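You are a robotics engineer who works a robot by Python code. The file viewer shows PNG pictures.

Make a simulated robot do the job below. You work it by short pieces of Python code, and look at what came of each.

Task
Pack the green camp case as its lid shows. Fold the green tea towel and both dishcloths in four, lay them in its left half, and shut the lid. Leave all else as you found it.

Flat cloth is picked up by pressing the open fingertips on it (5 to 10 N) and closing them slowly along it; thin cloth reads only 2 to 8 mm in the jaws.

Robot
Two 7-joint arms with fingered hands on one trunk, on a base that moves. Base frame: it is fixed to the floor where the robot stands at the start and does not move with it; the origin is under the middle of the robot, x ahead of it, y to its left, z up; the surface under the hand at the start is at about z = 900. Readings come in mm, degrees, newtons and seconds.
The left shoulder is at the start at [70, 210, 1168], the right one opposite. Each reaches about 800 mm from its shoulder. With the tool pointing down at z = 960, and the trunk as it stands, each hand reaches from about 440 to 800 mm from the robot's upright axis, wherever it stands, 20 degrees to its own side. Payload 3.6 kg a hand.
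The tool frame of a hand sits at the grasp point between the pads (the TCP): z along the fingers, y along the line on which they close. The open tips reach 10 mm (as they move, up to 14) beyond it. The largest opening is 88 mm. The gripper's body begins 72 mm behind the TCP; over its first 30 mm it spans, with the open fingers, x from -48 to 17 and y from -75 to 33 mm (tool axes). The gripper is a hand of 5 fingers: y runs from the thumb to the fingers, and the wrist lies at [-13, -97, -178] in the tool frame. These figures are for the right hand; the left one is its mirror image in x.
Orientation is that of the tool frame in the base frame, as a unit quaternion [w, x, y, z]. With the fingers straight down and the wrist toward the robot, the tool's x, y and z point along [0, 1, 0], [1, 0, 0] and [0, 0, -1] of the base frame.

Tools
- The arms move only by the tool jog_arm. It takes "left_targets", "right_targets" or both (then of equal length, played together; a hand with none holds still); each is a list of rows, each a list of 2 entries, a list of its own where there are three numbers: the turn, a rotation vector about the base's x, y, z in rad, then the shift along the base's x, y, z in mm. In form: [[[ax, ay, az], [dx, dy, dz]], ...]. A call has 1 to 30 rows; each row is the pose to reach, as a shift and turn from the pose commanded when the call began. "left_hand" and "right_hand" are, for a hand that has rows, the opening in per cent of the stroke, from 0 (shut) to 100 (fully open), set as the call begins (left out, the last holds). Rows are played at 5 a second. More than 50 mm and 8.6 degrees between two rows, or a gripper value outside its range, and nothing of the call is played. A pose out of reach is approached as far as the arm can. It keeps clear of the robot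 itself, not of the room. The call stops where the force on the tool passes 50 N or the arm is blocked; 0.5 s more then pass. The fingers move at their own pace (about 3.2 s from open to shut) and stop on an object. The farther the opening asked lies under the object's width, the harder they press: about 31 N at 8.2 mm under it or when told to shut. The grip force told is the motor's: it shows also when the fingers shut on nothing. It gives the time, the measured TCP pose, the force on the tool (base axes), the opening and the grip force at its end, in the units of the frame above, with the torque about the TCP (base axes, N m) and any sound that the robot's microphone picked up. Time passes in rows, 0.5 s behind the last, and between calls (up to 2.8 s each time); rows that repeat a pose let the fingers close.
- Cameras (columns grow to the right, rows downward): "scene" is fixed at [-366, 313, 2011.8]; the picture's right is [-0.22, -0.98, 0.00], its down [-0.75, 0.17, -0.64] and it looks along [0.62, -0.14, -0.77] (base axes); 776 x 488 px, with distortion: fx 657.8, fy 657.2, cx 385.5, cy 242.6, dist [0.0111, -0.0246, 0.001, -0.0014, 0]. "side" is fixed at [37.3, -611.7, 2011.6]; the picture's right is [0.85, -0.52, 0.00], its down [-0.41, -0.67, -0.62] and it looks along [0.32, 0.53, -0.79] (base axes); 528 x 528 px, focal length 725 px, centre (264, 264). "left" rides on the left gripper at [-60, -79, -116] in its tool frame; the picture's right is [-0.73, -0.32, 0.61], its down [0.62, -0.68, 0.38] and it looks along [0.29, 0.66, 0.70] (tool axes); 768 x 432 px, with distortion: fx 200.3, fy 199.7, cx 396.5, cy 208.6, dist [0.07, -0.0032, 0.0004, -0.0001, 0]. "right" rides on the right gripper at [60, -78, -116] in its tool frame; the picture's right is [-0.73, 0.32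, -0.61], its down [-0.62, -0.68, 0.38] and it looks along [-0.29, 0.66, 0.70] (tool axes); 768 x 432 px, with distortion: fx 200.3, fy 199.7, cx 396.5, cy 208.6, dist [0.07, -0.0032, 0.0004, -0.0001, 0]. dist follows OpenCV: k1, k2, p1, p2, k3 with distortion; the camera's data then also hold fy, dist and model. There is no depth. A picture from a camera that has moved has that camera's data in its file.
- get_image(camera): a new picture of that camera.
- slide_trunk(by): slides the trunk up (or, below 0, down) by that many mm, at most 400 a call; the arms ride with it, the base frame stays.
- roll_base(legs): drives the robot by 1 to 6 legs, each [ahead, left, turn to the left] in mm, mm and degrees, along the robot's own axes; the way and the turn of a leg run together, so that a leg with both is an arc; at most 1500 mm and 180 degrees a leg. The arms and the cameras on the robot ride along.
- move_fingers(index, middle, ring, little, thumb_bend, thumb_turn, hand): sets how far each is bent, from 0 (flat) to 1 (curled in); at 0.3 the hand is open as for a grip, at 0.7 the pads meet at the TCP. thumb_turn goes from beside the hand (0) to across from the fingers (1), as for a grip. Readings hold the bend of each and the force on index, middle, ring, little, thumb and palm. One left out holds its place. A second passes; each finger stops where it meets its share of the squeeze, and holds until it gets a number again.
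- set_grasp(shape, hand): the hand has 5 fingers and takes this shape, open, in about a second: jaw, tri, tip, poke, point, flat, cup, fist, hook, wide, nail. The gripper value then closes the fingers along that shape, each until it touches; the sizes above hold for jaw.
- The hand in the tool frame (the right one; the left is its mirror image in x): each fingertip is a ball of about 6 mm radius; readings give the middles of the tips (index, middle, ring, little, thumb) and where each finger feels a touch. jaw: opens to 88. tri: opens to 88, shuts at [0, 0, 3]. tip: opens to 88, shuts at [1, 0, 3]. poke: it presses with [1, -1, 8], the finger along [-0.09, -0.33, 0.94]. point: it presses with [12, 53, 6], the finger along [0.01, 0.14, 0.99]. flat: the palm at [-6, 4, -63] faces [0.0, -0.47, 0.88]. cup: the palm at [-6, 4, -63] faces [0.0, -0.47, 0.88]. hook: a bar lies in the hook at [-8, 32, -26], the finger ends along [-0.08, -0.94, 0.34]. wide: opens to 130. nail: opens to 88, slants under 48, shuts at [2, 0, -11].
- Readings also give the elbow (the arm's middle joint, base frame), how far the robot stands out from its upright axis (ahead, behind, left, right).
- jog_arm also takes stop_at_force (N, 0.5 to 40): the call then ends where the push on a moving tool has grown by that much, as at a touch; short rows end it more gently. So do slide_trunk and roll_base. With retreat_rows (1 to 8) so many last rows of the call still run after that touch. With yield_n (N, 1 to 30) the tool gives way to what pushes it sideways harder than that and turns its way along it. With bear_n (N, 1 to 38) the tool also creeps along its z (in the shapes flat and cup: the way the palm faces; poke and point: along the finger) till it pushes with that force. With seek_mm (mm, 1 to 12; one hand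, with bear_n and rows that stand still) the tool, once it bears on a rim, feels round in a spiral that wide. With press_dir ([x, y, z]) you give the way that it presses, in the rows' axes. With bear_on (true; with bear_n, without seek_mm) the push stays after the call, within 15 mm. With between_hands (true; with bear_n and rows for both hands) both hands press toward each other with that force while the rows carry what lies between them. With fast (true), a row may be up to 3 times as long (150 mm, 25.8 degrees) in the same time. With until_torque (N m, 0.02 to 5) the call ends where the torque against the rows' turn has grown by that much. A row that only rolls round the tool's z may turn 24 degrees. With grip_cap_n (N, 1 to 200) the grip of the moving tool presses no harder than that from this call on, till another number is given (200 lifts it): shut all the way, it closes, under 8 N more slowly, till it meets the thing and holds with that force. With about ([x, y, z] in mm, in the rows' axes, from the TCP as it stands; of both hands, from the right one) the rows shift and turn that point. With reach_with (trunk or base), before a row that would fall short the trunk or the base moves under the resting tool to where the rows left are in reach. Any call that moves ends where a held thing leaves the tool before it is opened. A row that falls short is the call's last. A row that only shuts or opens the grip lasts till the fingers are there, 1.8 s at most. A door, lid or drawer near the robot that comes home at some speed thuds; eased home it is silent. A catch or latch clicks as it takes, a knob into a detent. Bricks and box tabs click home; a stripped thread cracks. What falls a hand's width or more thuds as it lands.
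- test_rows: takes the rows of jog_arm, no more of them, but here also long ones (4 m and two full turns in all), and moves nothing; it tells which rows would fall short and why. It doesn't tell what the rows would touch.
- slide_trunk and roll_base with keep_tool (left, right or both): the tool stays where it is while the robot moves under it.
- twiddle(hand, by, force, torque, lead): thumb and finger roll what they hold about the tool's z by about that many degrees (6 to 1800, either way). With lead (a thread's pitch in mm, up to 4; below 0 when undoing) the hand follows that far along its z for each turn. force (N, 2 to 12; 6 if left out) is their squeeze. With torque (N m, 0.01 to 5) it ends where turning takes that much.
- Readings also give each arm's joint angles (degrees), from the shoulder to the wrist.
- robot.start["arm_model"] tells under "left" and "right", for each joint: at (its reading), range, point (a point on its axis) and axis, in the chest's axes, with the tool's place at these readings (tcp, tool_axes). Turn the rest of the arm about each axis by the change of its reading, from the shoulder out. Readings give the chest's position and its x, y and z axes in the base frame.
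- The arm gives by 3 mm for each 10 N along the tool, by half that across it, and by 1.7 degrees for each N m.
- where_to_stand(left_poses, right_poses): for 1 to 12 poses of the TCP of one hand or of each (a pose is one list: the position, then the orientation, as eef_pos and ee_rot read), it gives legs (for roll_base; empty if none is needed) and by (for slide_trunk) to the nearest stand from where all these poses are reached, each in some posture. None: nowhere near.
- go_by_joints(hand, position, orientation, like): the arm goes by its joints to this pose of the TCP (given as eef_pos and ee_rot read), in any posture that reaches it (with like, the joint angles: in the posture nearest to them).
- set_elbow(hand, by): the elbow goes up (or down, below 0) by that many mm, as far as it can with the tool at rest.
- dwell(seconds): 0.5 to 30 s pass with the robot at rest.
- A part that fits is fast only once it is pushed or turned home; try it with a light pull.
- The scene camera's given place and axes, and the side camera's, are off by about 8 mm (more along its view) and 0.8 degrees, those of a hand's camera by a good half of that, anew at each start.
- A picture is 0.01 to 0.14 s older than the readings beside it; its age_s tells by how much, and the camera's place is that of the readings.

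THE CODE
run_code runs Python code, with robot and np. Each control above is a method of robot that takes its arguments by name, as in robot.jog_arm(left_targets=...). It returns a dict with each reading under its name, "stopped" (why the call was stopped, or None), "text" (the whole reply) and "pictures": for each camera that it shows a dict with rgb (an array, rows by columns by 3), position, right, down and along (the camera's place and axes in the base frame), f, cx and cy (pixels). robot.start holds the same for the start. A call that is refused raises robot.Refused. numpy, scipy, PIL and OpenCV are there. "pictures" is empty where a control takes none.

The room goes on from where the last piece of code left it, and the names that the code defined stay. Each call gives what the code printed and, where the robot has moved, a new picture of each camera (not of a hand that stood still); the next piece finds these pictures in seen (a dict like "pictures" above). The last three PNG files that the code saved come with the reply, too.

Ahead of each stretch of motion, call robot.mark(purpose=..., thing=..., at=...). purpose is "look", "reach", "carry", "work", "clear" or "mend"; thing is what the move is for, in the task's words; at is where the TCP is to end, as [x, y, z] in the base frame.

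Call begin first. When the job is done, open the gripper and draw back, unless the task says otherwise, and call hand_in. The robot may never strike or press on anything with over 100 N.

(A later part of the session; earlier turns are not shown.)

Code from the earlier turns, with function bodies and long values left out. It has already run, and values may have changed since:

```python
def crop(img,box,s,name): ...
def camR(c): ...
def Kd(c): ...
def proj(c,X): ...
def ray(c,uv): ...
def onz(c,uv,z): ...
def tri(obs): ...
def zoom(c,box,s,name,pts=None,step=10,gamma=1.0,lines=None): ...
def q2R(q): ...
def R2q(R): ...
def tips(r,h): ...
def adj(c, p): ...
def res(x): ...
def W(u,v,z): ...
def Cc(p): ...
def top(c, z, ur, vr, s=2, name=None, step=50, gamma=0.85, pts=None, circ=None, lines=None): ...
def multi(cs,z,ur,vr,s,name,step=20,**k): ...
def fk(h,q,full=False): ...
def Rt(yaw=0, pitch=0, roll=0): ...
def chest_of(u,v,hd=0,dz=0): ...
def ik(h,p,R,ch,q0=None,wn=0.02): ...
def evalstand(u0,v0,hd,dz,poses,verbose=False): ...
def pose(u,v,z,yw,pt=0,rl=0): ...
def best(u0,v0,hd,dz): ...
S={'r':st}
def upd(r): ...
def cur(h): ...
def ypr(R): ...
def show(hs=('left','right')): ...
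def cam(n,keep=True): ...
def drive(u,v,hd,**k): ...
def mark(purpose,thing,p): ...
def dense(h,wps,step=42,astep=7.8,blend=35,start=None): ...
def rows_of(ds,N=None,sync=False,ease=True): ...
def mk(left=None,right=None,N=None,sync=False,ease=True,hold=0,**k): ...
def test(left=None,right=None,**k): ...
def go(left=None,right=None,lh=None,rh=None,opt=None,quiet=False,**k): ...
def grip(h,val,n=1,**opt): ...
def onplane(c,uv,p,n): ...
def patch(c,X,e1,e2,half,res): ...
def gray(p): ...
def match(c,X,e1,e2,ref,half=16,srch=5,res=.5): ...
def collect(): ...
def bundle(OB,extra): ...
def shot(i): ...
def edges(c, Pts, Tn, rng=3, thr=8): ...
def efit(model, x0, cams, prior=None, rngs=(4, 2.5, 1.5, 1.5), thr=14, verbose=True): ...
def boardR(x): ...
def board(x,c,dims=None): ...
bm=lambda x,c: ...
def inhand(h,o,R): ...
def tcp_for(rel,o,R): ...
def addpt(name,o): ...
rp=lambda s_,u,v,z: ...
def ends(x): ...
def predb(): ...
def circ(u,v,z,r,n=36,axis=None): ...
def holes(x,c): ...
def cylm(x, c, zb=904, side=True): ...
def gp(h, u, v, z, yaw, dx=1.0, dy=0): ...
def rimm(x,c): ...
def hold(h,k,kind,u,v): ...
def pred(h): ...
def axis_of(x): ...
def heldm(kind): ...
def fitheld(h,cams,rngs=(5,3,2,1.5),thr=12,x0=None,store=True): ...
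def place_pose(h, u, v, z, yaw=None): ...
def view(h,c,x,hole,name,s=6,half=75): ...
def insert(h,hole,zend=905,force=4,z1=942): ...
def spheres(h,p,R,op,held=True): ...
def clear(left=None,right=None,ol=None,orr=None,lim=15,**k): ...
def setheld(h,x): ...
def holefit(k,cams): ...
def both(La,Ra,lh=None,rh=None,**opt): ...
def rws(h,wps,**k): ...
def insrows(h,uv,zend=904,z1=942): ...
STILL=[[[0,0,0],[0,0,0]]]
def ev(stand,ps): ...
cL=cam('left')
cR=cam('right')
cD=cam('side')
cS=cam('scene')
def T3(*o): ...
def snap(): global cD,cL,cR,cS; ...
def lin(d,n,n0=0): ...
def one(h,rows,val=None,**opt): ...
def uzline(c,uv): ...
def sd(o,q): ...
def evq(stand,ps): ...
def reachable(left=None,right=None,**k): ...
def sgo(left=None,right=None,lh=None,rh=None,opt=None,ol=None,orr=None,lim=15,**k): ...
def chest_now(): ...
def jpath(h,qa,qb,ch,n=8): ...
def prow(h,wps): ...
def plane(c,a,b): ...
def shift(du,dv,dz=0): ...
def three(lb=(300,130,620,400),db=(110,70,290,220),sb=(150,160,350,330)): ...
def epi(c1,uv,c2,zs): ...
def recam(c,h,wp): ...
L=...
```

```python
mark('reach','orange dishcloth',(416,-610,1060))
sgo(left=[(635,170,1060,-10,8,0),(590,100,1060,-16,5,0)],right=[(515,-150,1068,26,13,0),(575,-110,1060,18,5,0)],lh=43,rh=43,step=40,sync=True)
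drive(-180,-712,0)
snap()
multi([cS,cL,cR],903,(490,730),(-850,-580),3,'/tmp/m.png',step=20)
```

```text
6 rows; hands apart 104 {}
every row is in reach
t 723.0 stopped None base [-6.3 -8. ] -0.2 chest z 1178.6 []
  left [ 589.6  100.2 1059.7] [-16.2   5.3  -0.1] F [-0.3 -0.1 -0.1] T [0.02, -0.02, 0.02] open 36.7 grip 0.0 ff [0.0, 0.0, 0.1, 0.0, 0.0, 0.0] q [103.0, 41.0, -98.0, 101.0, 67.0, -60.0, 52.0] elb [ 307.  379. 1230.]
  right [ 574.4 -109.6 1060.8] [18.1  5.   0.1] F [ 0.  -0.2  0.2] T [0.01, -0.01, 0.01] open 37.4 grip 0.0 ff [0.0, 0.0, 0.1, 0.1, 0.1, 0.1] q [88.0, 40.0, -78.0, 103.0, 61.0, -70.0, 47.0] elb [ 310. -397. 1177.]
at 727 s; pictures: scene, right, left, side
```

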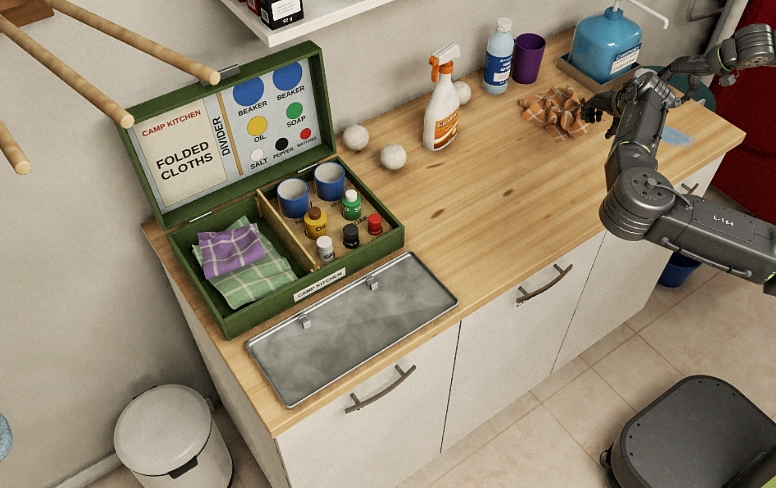

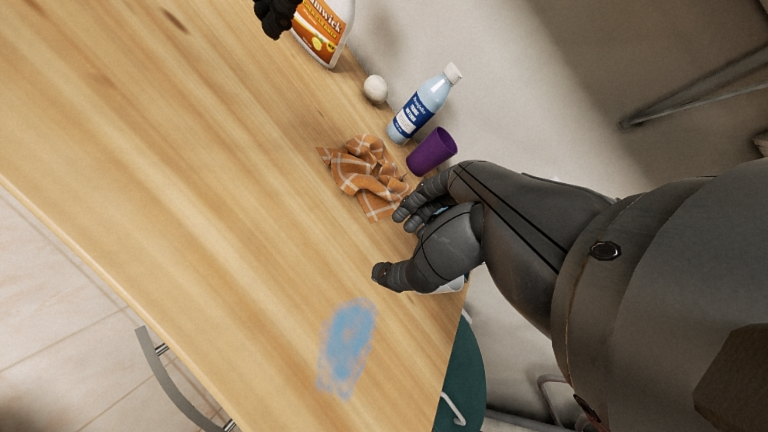

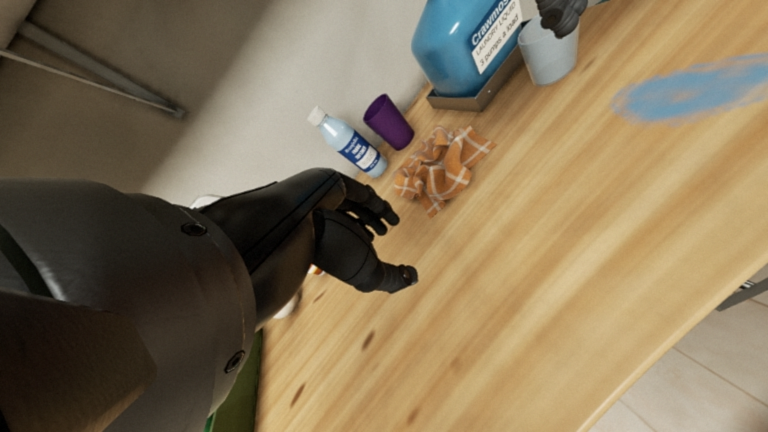

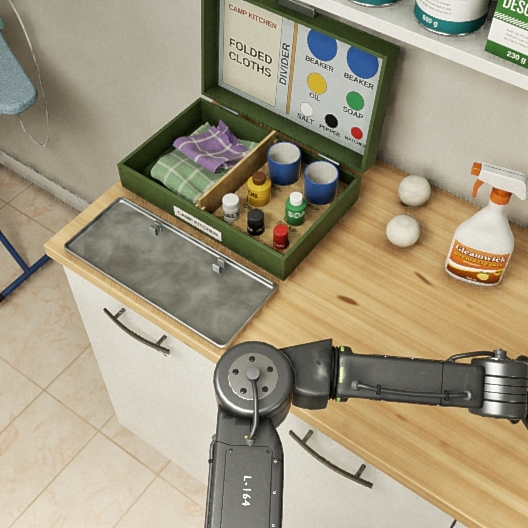

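```python
show()
mark('reach','orange dishcloth',(520,-640,975))
sgo(left=[(520,-640,975,-18,3,0)],right=[(515,-790,975,18,3,0)],step=35,sync=True)
snap()
multi([cS,cL,cR],903,(490,730),(-850,-590),2.4,'/tmp/m.png',step=20)
zoom(cL,(380,60,620,300),5,'/tmp/l.png',step=20)
zoom(cR,(170,40,430,300),4.5,'/tmp/r.png',step=20)
```

```text
t 727.0 stopped None base [-191.9 -704.2] -0.8 chest z 1178.6 []
  left [ 410.6 -601.7 1059.6] [-16.6   5.4  -0.1] F [ 0.3 -0.8  0.2] T [0.11, 0.03, 0.04] open 36.7 grip 0.1 ff [0.0, 0.1, 0.1, 0.1, 0.0, 0.1] q [103.0, 41.0, -98.0, 100.0, 67.0, -60.0, 52.0] elb [ 129. -321. 1230.]
  right [ 393.7 -811.3 1060.1] [17.6  5.   0.1] F [-0.3 -0.2  1. ] T [-0.01, 0.01, 0.0] open 37.4 grip 0.0 ff [0.0, 0.0, 0.0, 0.0, 0.0, 0.0] q [88.0, 40.0, -78.0, 103.0, 61.0, -70.0, 47.0] elb [  126. -1098.  1177.]
6 rows; hands apart 44 {}
every row is in reach
t 728.7 stopped None base [-191.8 -704.4] -0.8 chest z 1178.5 []
  left [ 520.3 -641.2  975.3] [-18.   3.  -0.] F [-1.  -0.5  0.5] T [0.07, -0.09, 0.07] open 36.7 grip 0.1 ff [0.0, 0.0, 0.0, 0.0, 0.0, 0.0] q [91.0, 20.0, -98.0, 60.0, 74.0, -48.0, 32.0] elb [ 182. -427. 1180.]
  right [ 514.9 -791.4  974.7] [18.   2.9  0.1] F [-0.3  0.3  1.2] T [-0.1, 0.04, -0.04] open 37.4 grip 0.0 ff [0.0, 0.0, 0.0, 0.0, 0.0, 0.1] q [82.0, 20.0, -79.0, 61.0, 63.0, -56.0, 26.0] elb [ 171. -999. 1140.]
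Traceback (most recent call last):
  File "code318", line 7, in <module>
    zoom(cR,(170,40,430,300),4.5,'/tmp/r.png',step=20)
    ~~~~^^^^^^^^^^^^^^^^^^^^^^^^^^^^^^^^^^^^^^^^^^^^^^
  File "code3", line 37, in zoom
    im=Image.fromarray(a).resize(((x1-x0)*s,(y1-y0)*s),Image.BICUBIC)
TypeError: 'float' object cannot be interpreted as an integer
at 729 s; pictures: scene, right, left, side, m.png, l.png
```

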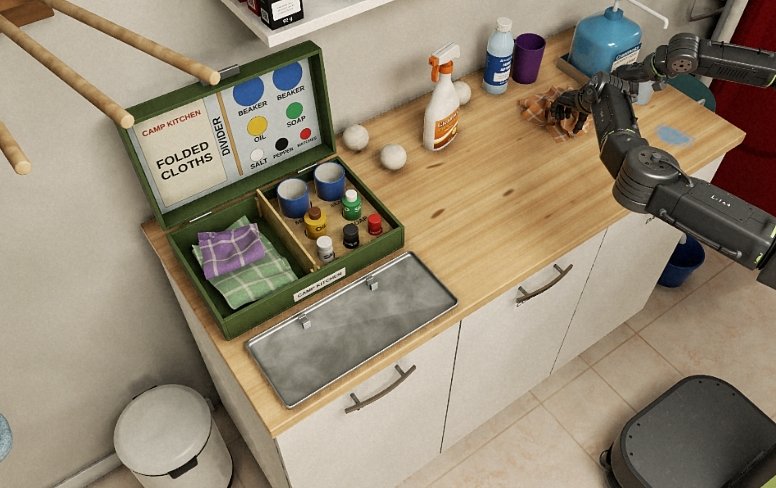

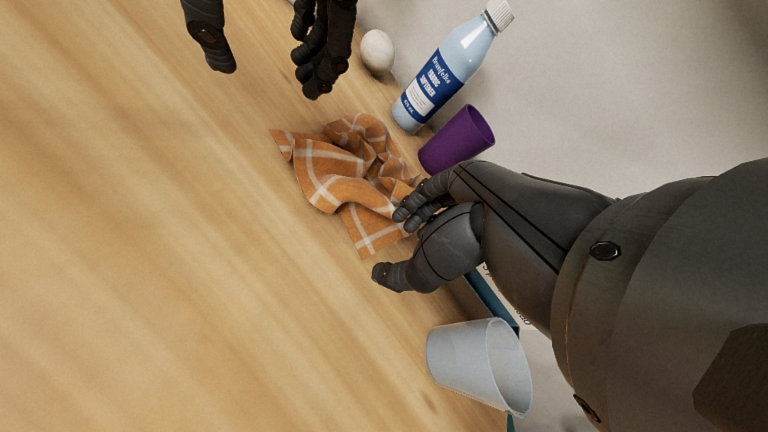

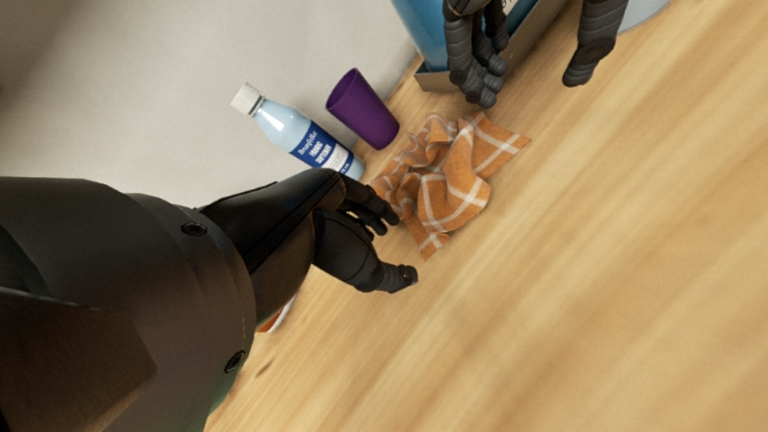

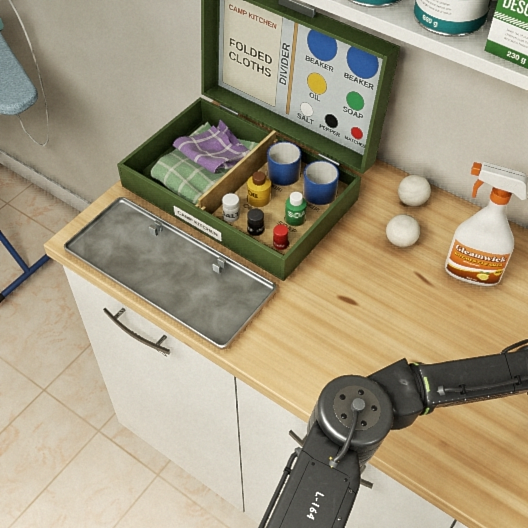

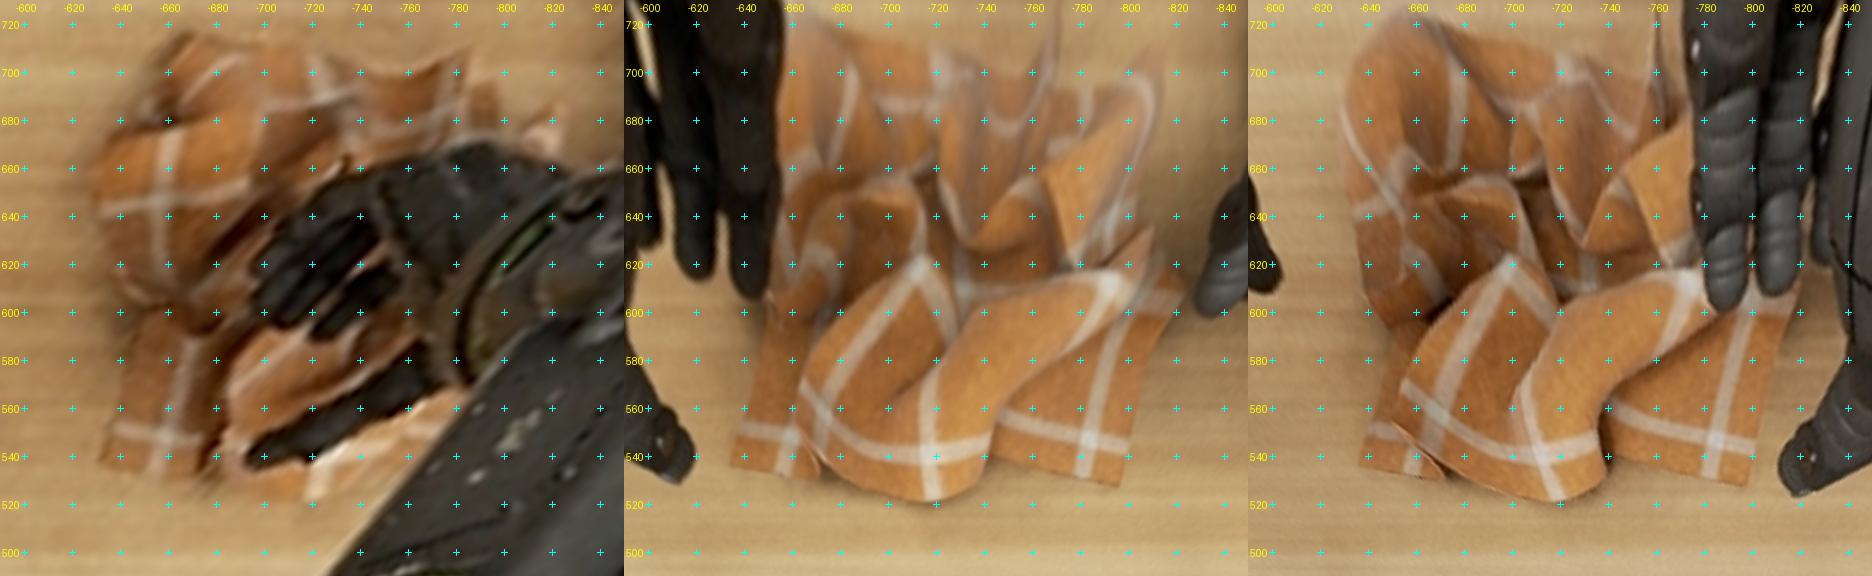

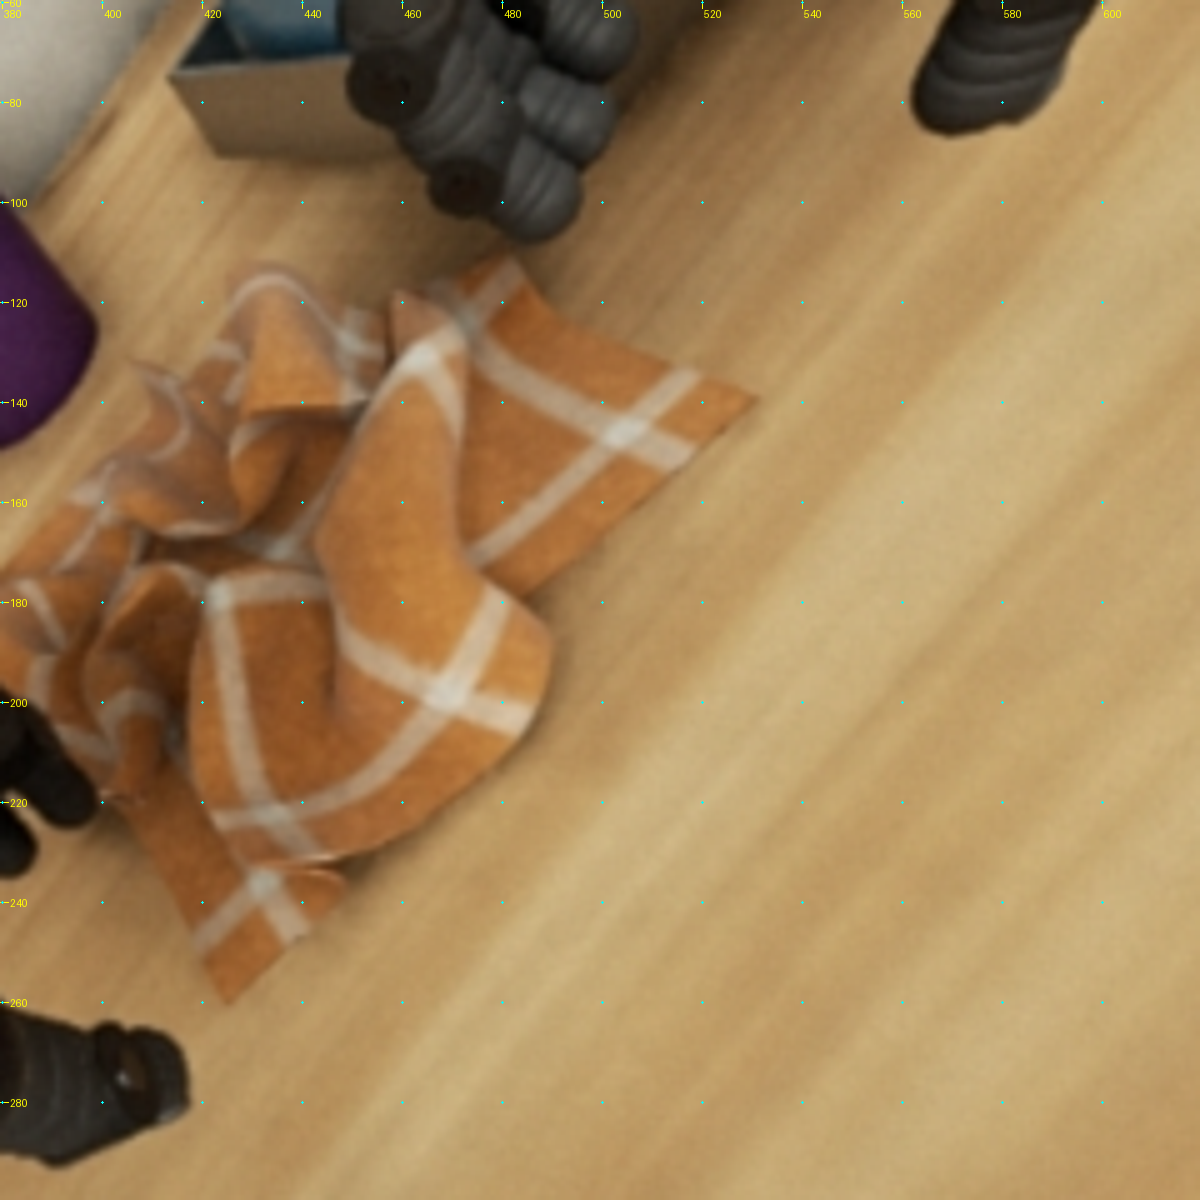

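```python
L=[(545,-640,935,-9,1,0),(549.5,-642,918,-8,0.4,0,{'step':10}),(549.5,-653,917,-8,0.4,0,{'step':6})]
print(reachable(L+[(549.5,-653,908,-8,0.4,0)],None,step=20))
print(reachable(None,[(545,-788,930,-6,0.4,0),(546,-788,908,-6,0.4,0)],step=20))
clear(L,None)
```

```text
(True, 'every row is in reach')
(True, 'every row is in reach')
7 rows; hands apart 42 {}
every row is in reach
at 729 s; pictures: scene, side
```

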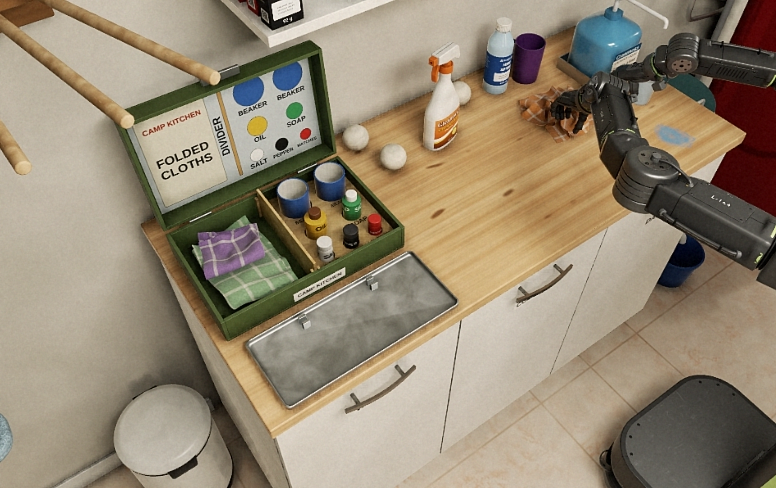

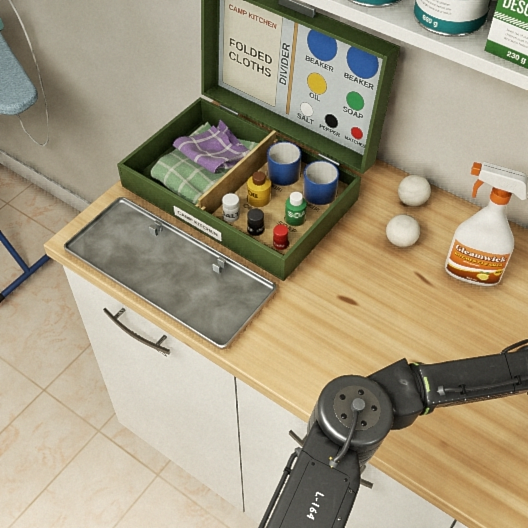

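```python
mark('reach','orange dishcloth',(550,-653,917))
L=[(545,-640,935,-9,1,0),(550.5,-642,918,-8,0.4,0,{'step':10}),(550.5,-653,917,-8,0.4,0,{'step':6})]
sgo(left=L,step=20,lh=40)
snap()
print(Cc(tips(S['r'],'left')))
multi([cL,cR],903,(500,630),(-720,-590),6,'/tmp/m.png',step=10)
zoom(cL,(340,150,500,310),7,'/tmp/l.png',step=20)
```

```text
8 rows; hands apart 42 {}
every row is in reach
t 731.4 stopped None base [-191.8 -704.3] -0.8 chest z 1178.5 []
  left [ 549.6 -652.7  916.5] [-8.   0.3  0.1] F [ 0.2 -0.5  0.7] T [0.1, 0.08, 0.03] open 33.1 grip 0.1 ff [0.0, 0.1, 0.1, 0.1, 0.1, 0.1] q [84.0, 5.0, -97.0, 35.0, 74.0, -47.0, 32.0] elb [ 188. -503. 1143.]
[[ 572.  -660.1  912.9]
 [ 574.9 -647.2  913.2]
 [ 576.3 -633.3  917. ]
 [ 580.2 -620.6  926.5]
 [ 526.3 -649.9  913.5]]
at 731 s; pictures: scene, left, side, m.png, l.png
```

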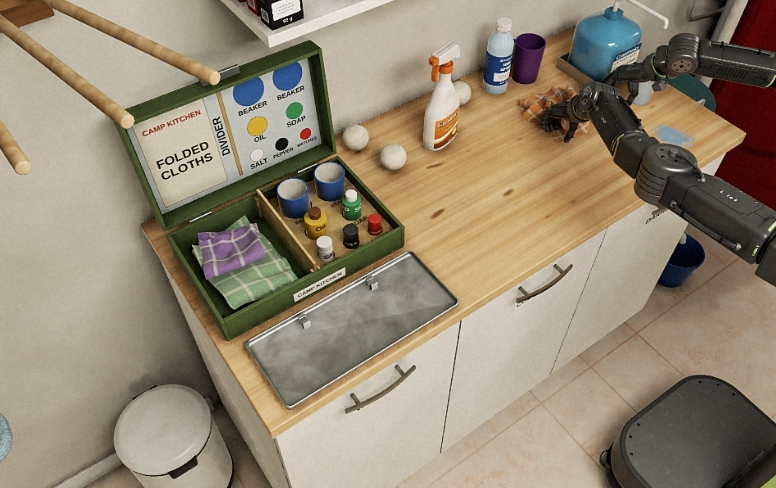

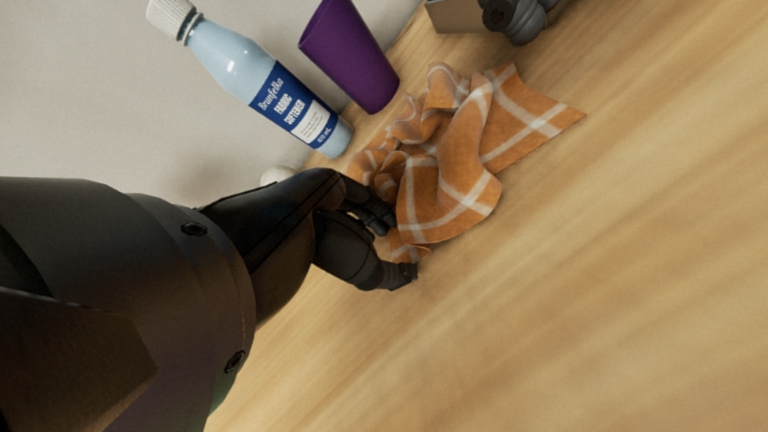

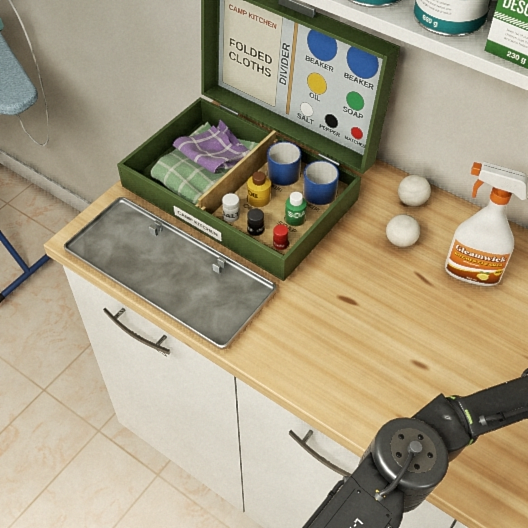

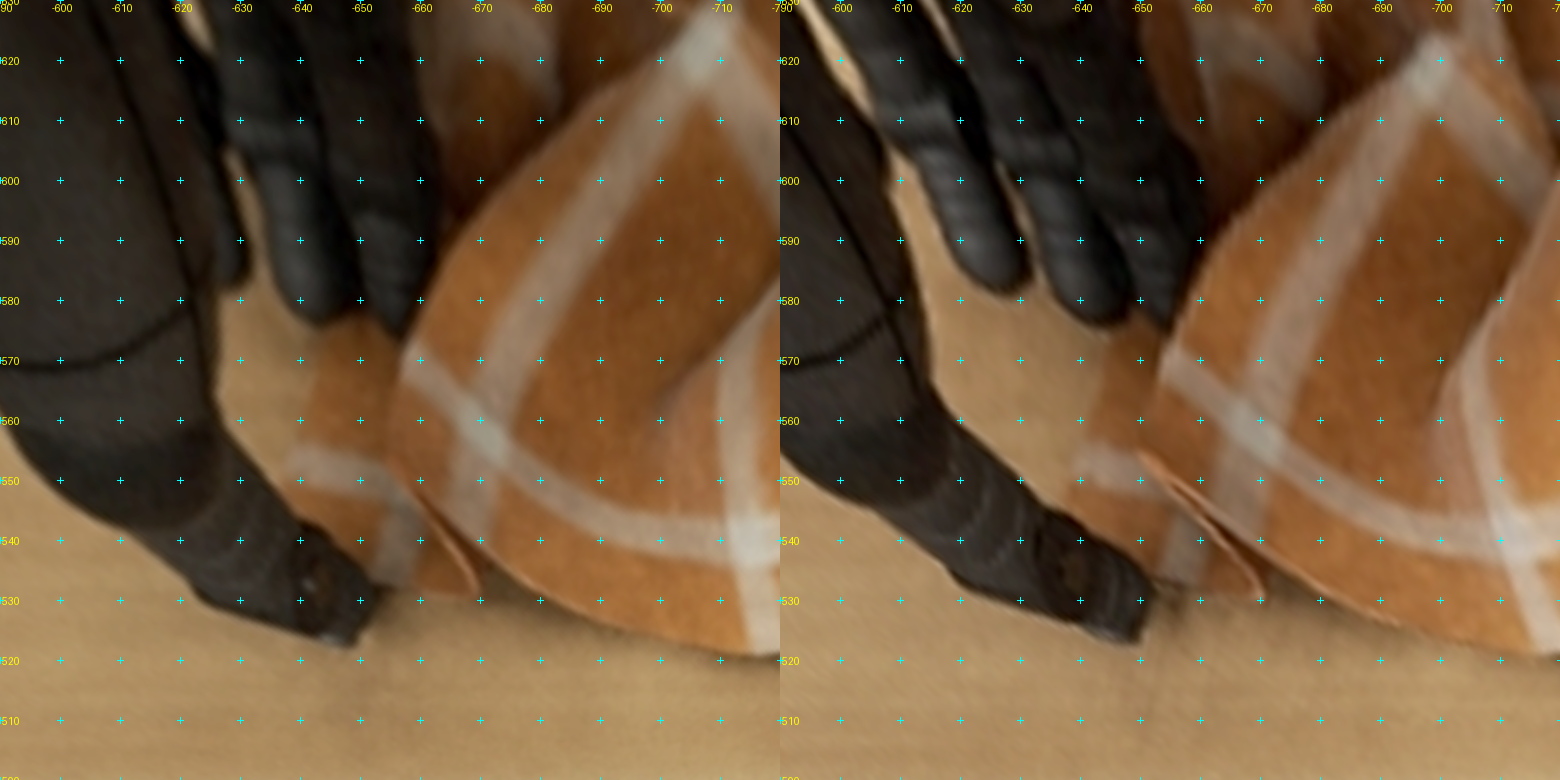

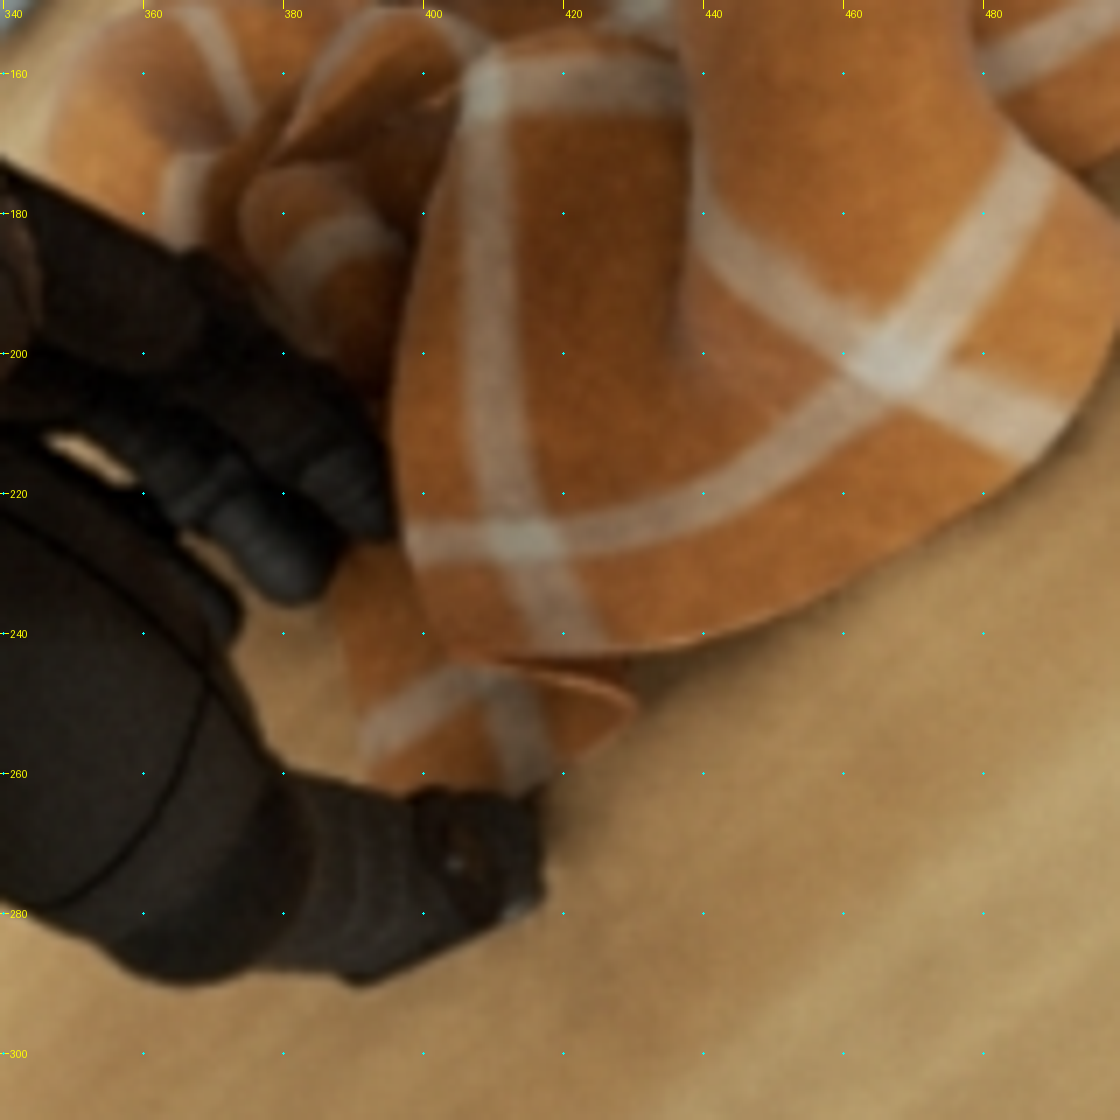

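```python
mark('reach','orange dishcloth',(550,-653,912))
r=one('left',STILL*5,bear_n=9)
r=one('left',STILL*8,val=0,bear_n=9,grip_cap_n=7)
L=[(549,-650,925,-8,1,0,{'step':7}),(540,-620,942,-14,3,0)]
sgo(left=L,step=14,opt={'grip_cap_n':18})
snap()
multi([cL,cR],903,(490,640),(-830,-590),3.6,'/tmp/m.png',step=20)
zoom(cL,(340,120,540,320),6,'/tmp/l.png',step=20)
zoom(cR,(200,40,420,280),5,'/tmp/r.png',step=20)
```

```text
t 733.0 stopped None base [-191.8 -704.3] -0.8 chest z 1178.5 []
  left [ 550.2 -652.8  910. ] [-8.1  0.7 -0. ] F [-0.1 -0.5  8.9] T [0.13, -0.09, 0.08] open 37.1 grip 0.1 ff [0.0, 0.0, 0.1, 0.0, 1.8, 0.0] q [83.0, 4.0, -97.0, 33.0, 74.0, -46.0, 31.0] elb [ 187. -508. 1138.]
  right [ 514.3 -791.5  974.7] [18.   3.1  0.1] F [-0.3  0.1  1.4] T [-0.07, 0.05, -0.02] open 37.4 grip 0.1 ff [0.0, 0.0, 0.0, 0.0, 0.0, 0.0] q [82.0, 20.0, -79.0, 61.0, 63.0, -56.0, 26.0] elb [ 170. -998. 1140.]
t 736.5 stopped None base [-191.8 -704.3] -0.8 chest z 1178.5 []
  left [ 549.1 -653.4  911.2] [-8.1  0.5 -0.1] F [-1.8 -0.1  8.8] T [0.03, 0.01, 0.02] open 0.0 grip 6.8 ff [0.0, 0.0, 0.1, 0.1, 0.6, 0.0] q [83.0, 4.0, -97.0, 33.0, 74.0, -46.0, 31.0] elb [ 187. -508. 1138.]
  right [ 514.1 -791.5  975.1] [18.   3.1  0.1] F [ 0.1 -0.3  1.1] T [-0.01, 0.08, 0.01] open 37.4 grip 0.0 ff [0.1, 0.0, 0.0, 0.0, 0.0, 0.0] q [82.0, 20.0, -79.0, 61.0, 63.0, -56.0, 26.0] elb [ 170. -998. 1140.]
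7 rows; hands apart 48 {}
every row is in reach
t 739.2 stopped None base [-191.8 -704.3] -0.8 chest z 1178.5 []
  left [ 540.8 -618.5  936.8] [-13.7   2.6   0.1] F [-0.3 -1.2  0.1] T [0.15, -0.05, 0.08] open 0.0 grip 17.8 ff [0.0, 0.1, 0.0, 0.0, 0.0, 0.1] q [86.0, 17.0, -96.0, 51.0, 72.0, -46.0, 30.0] elb [ 184. -440. 1153.]
at 739 s; pictures: scene, left, side, m.png, l.png, r.png
```

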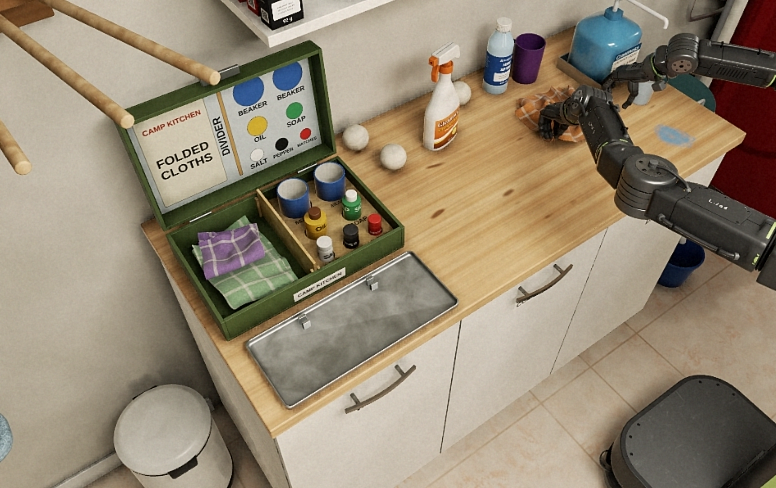

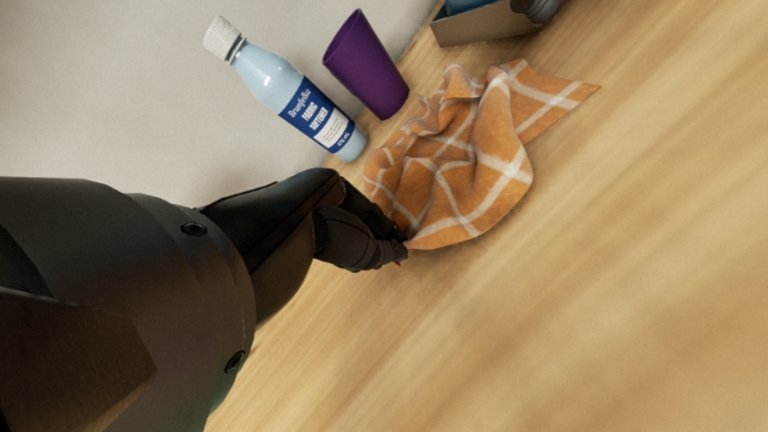

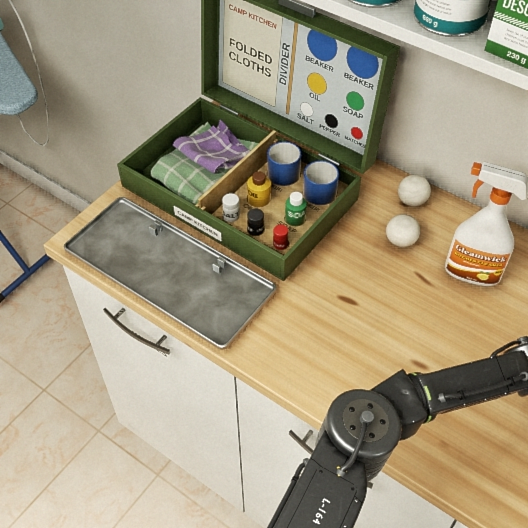

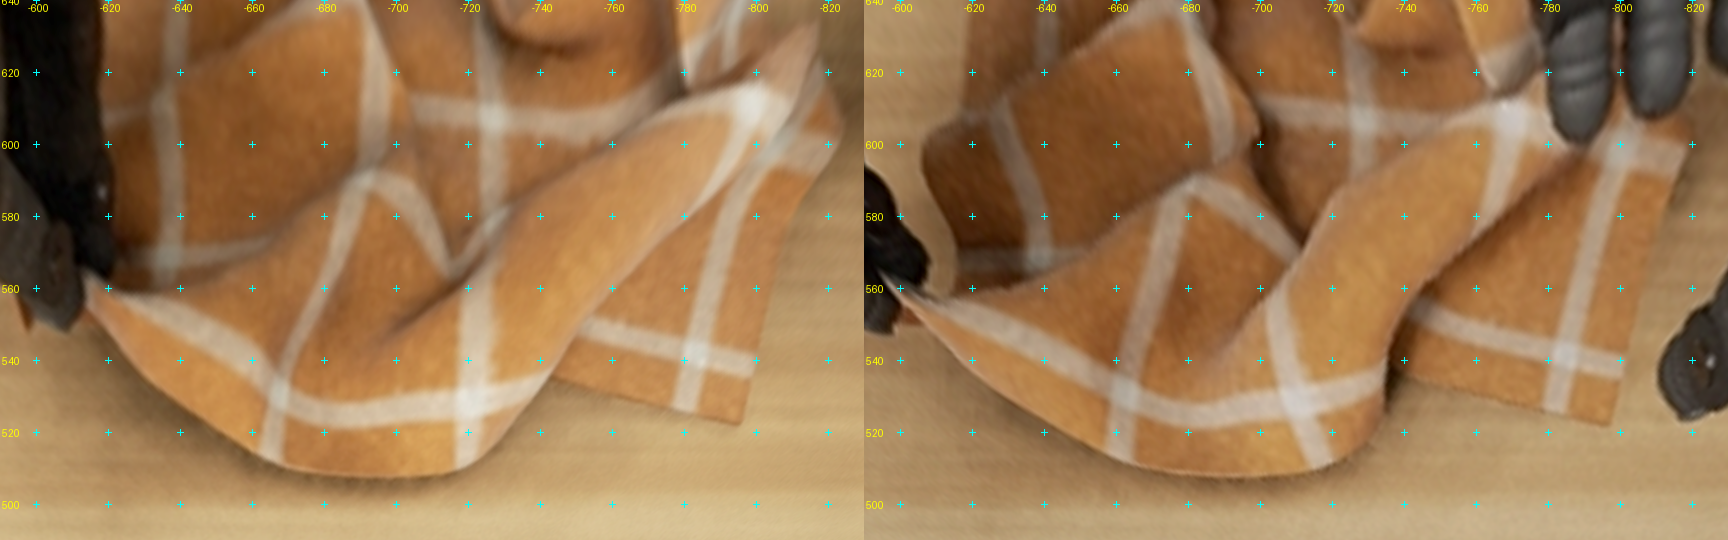

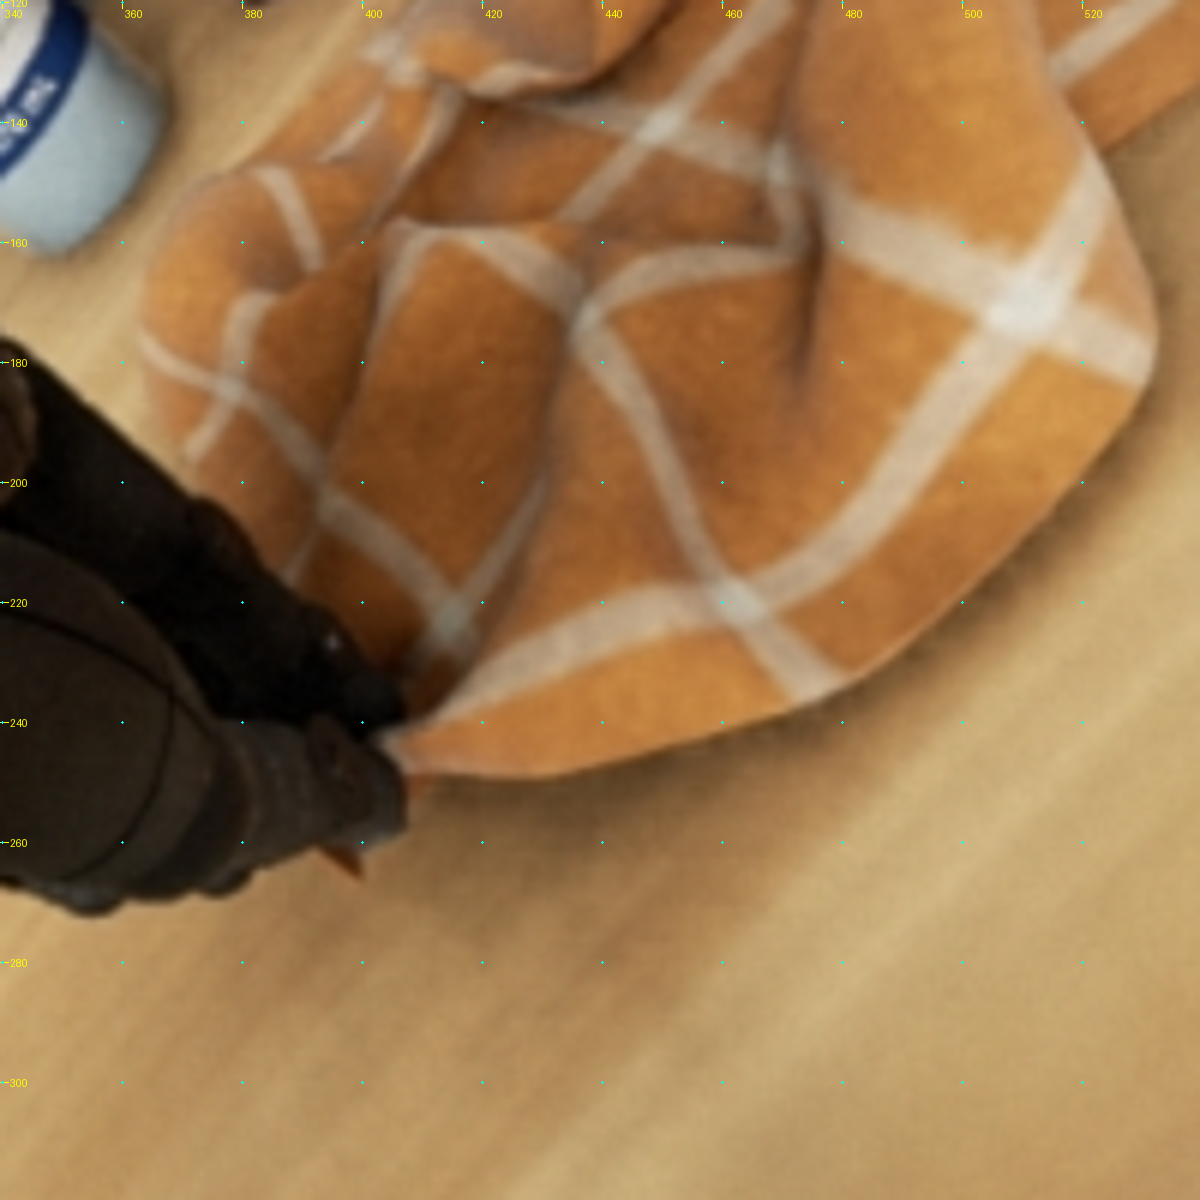

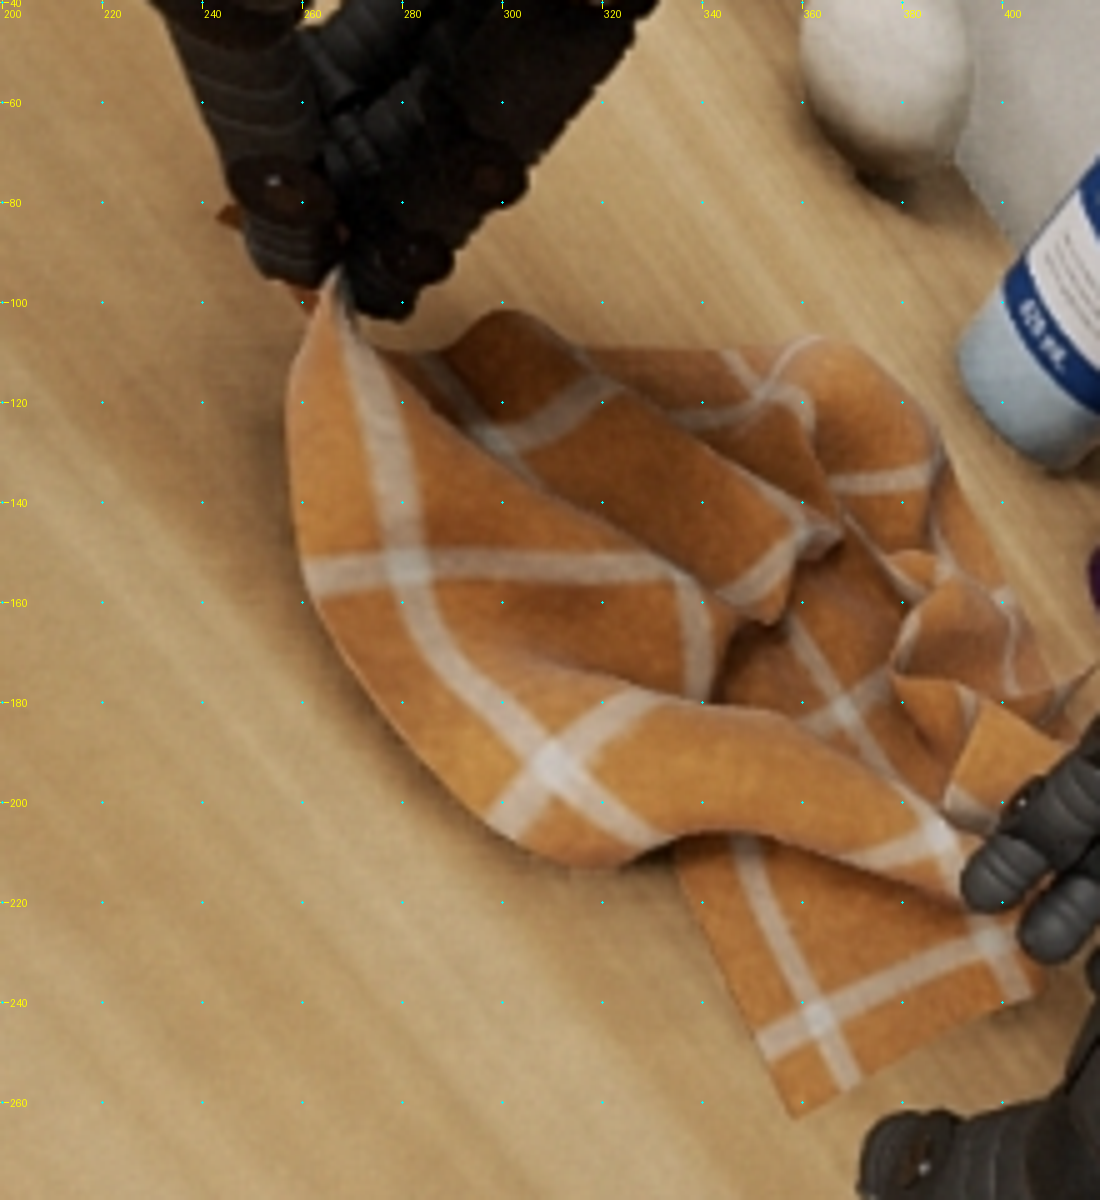

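```python
mark('reach','orange dishcloth',(541,-783,912))
R=[(535,-786,940,0,1,0),(541.5,-783,917,-8,0.4,0,{'step':9})]
sgo(right=R,step=20,rh=40)
print(Cc(tips(S['r'],'right')))
snap()
multi([cL,cR],903,(490,620),(-840,-720),6,'/tmp/m.png',step=10)
```

```text
7 rows; hands apart 19 {}
every row is in reach
t 741.8 stopped None base [-191.8 -704.3] -0.8 chest z 1179.5 []
  right [ 541.6 -782.6  917.7] [-7.8  0.4  0.2] F [-0.6  0.2  0.7] T [-0.04, -0.03, -0.02] open 36.3 grip 0.1 ff [0.0, 0.0, 0.0, 0.0, 0.0, 0.1] q [80.0, 4.0, -84.0, 38.0, 52.0, -58.0, 50.0] elb [ 180. -916. 1128.]
[[ 566.3 -781.1  915.5]
 [ 563.7 -794.6  914.8]
 [ 562.2 -807.9  917.6]
 [ 563.1 -822.3  927.5]
 [ 518.  -778.6  915.2]]
at 742 s; pictures: scene, right, side, m.png
```

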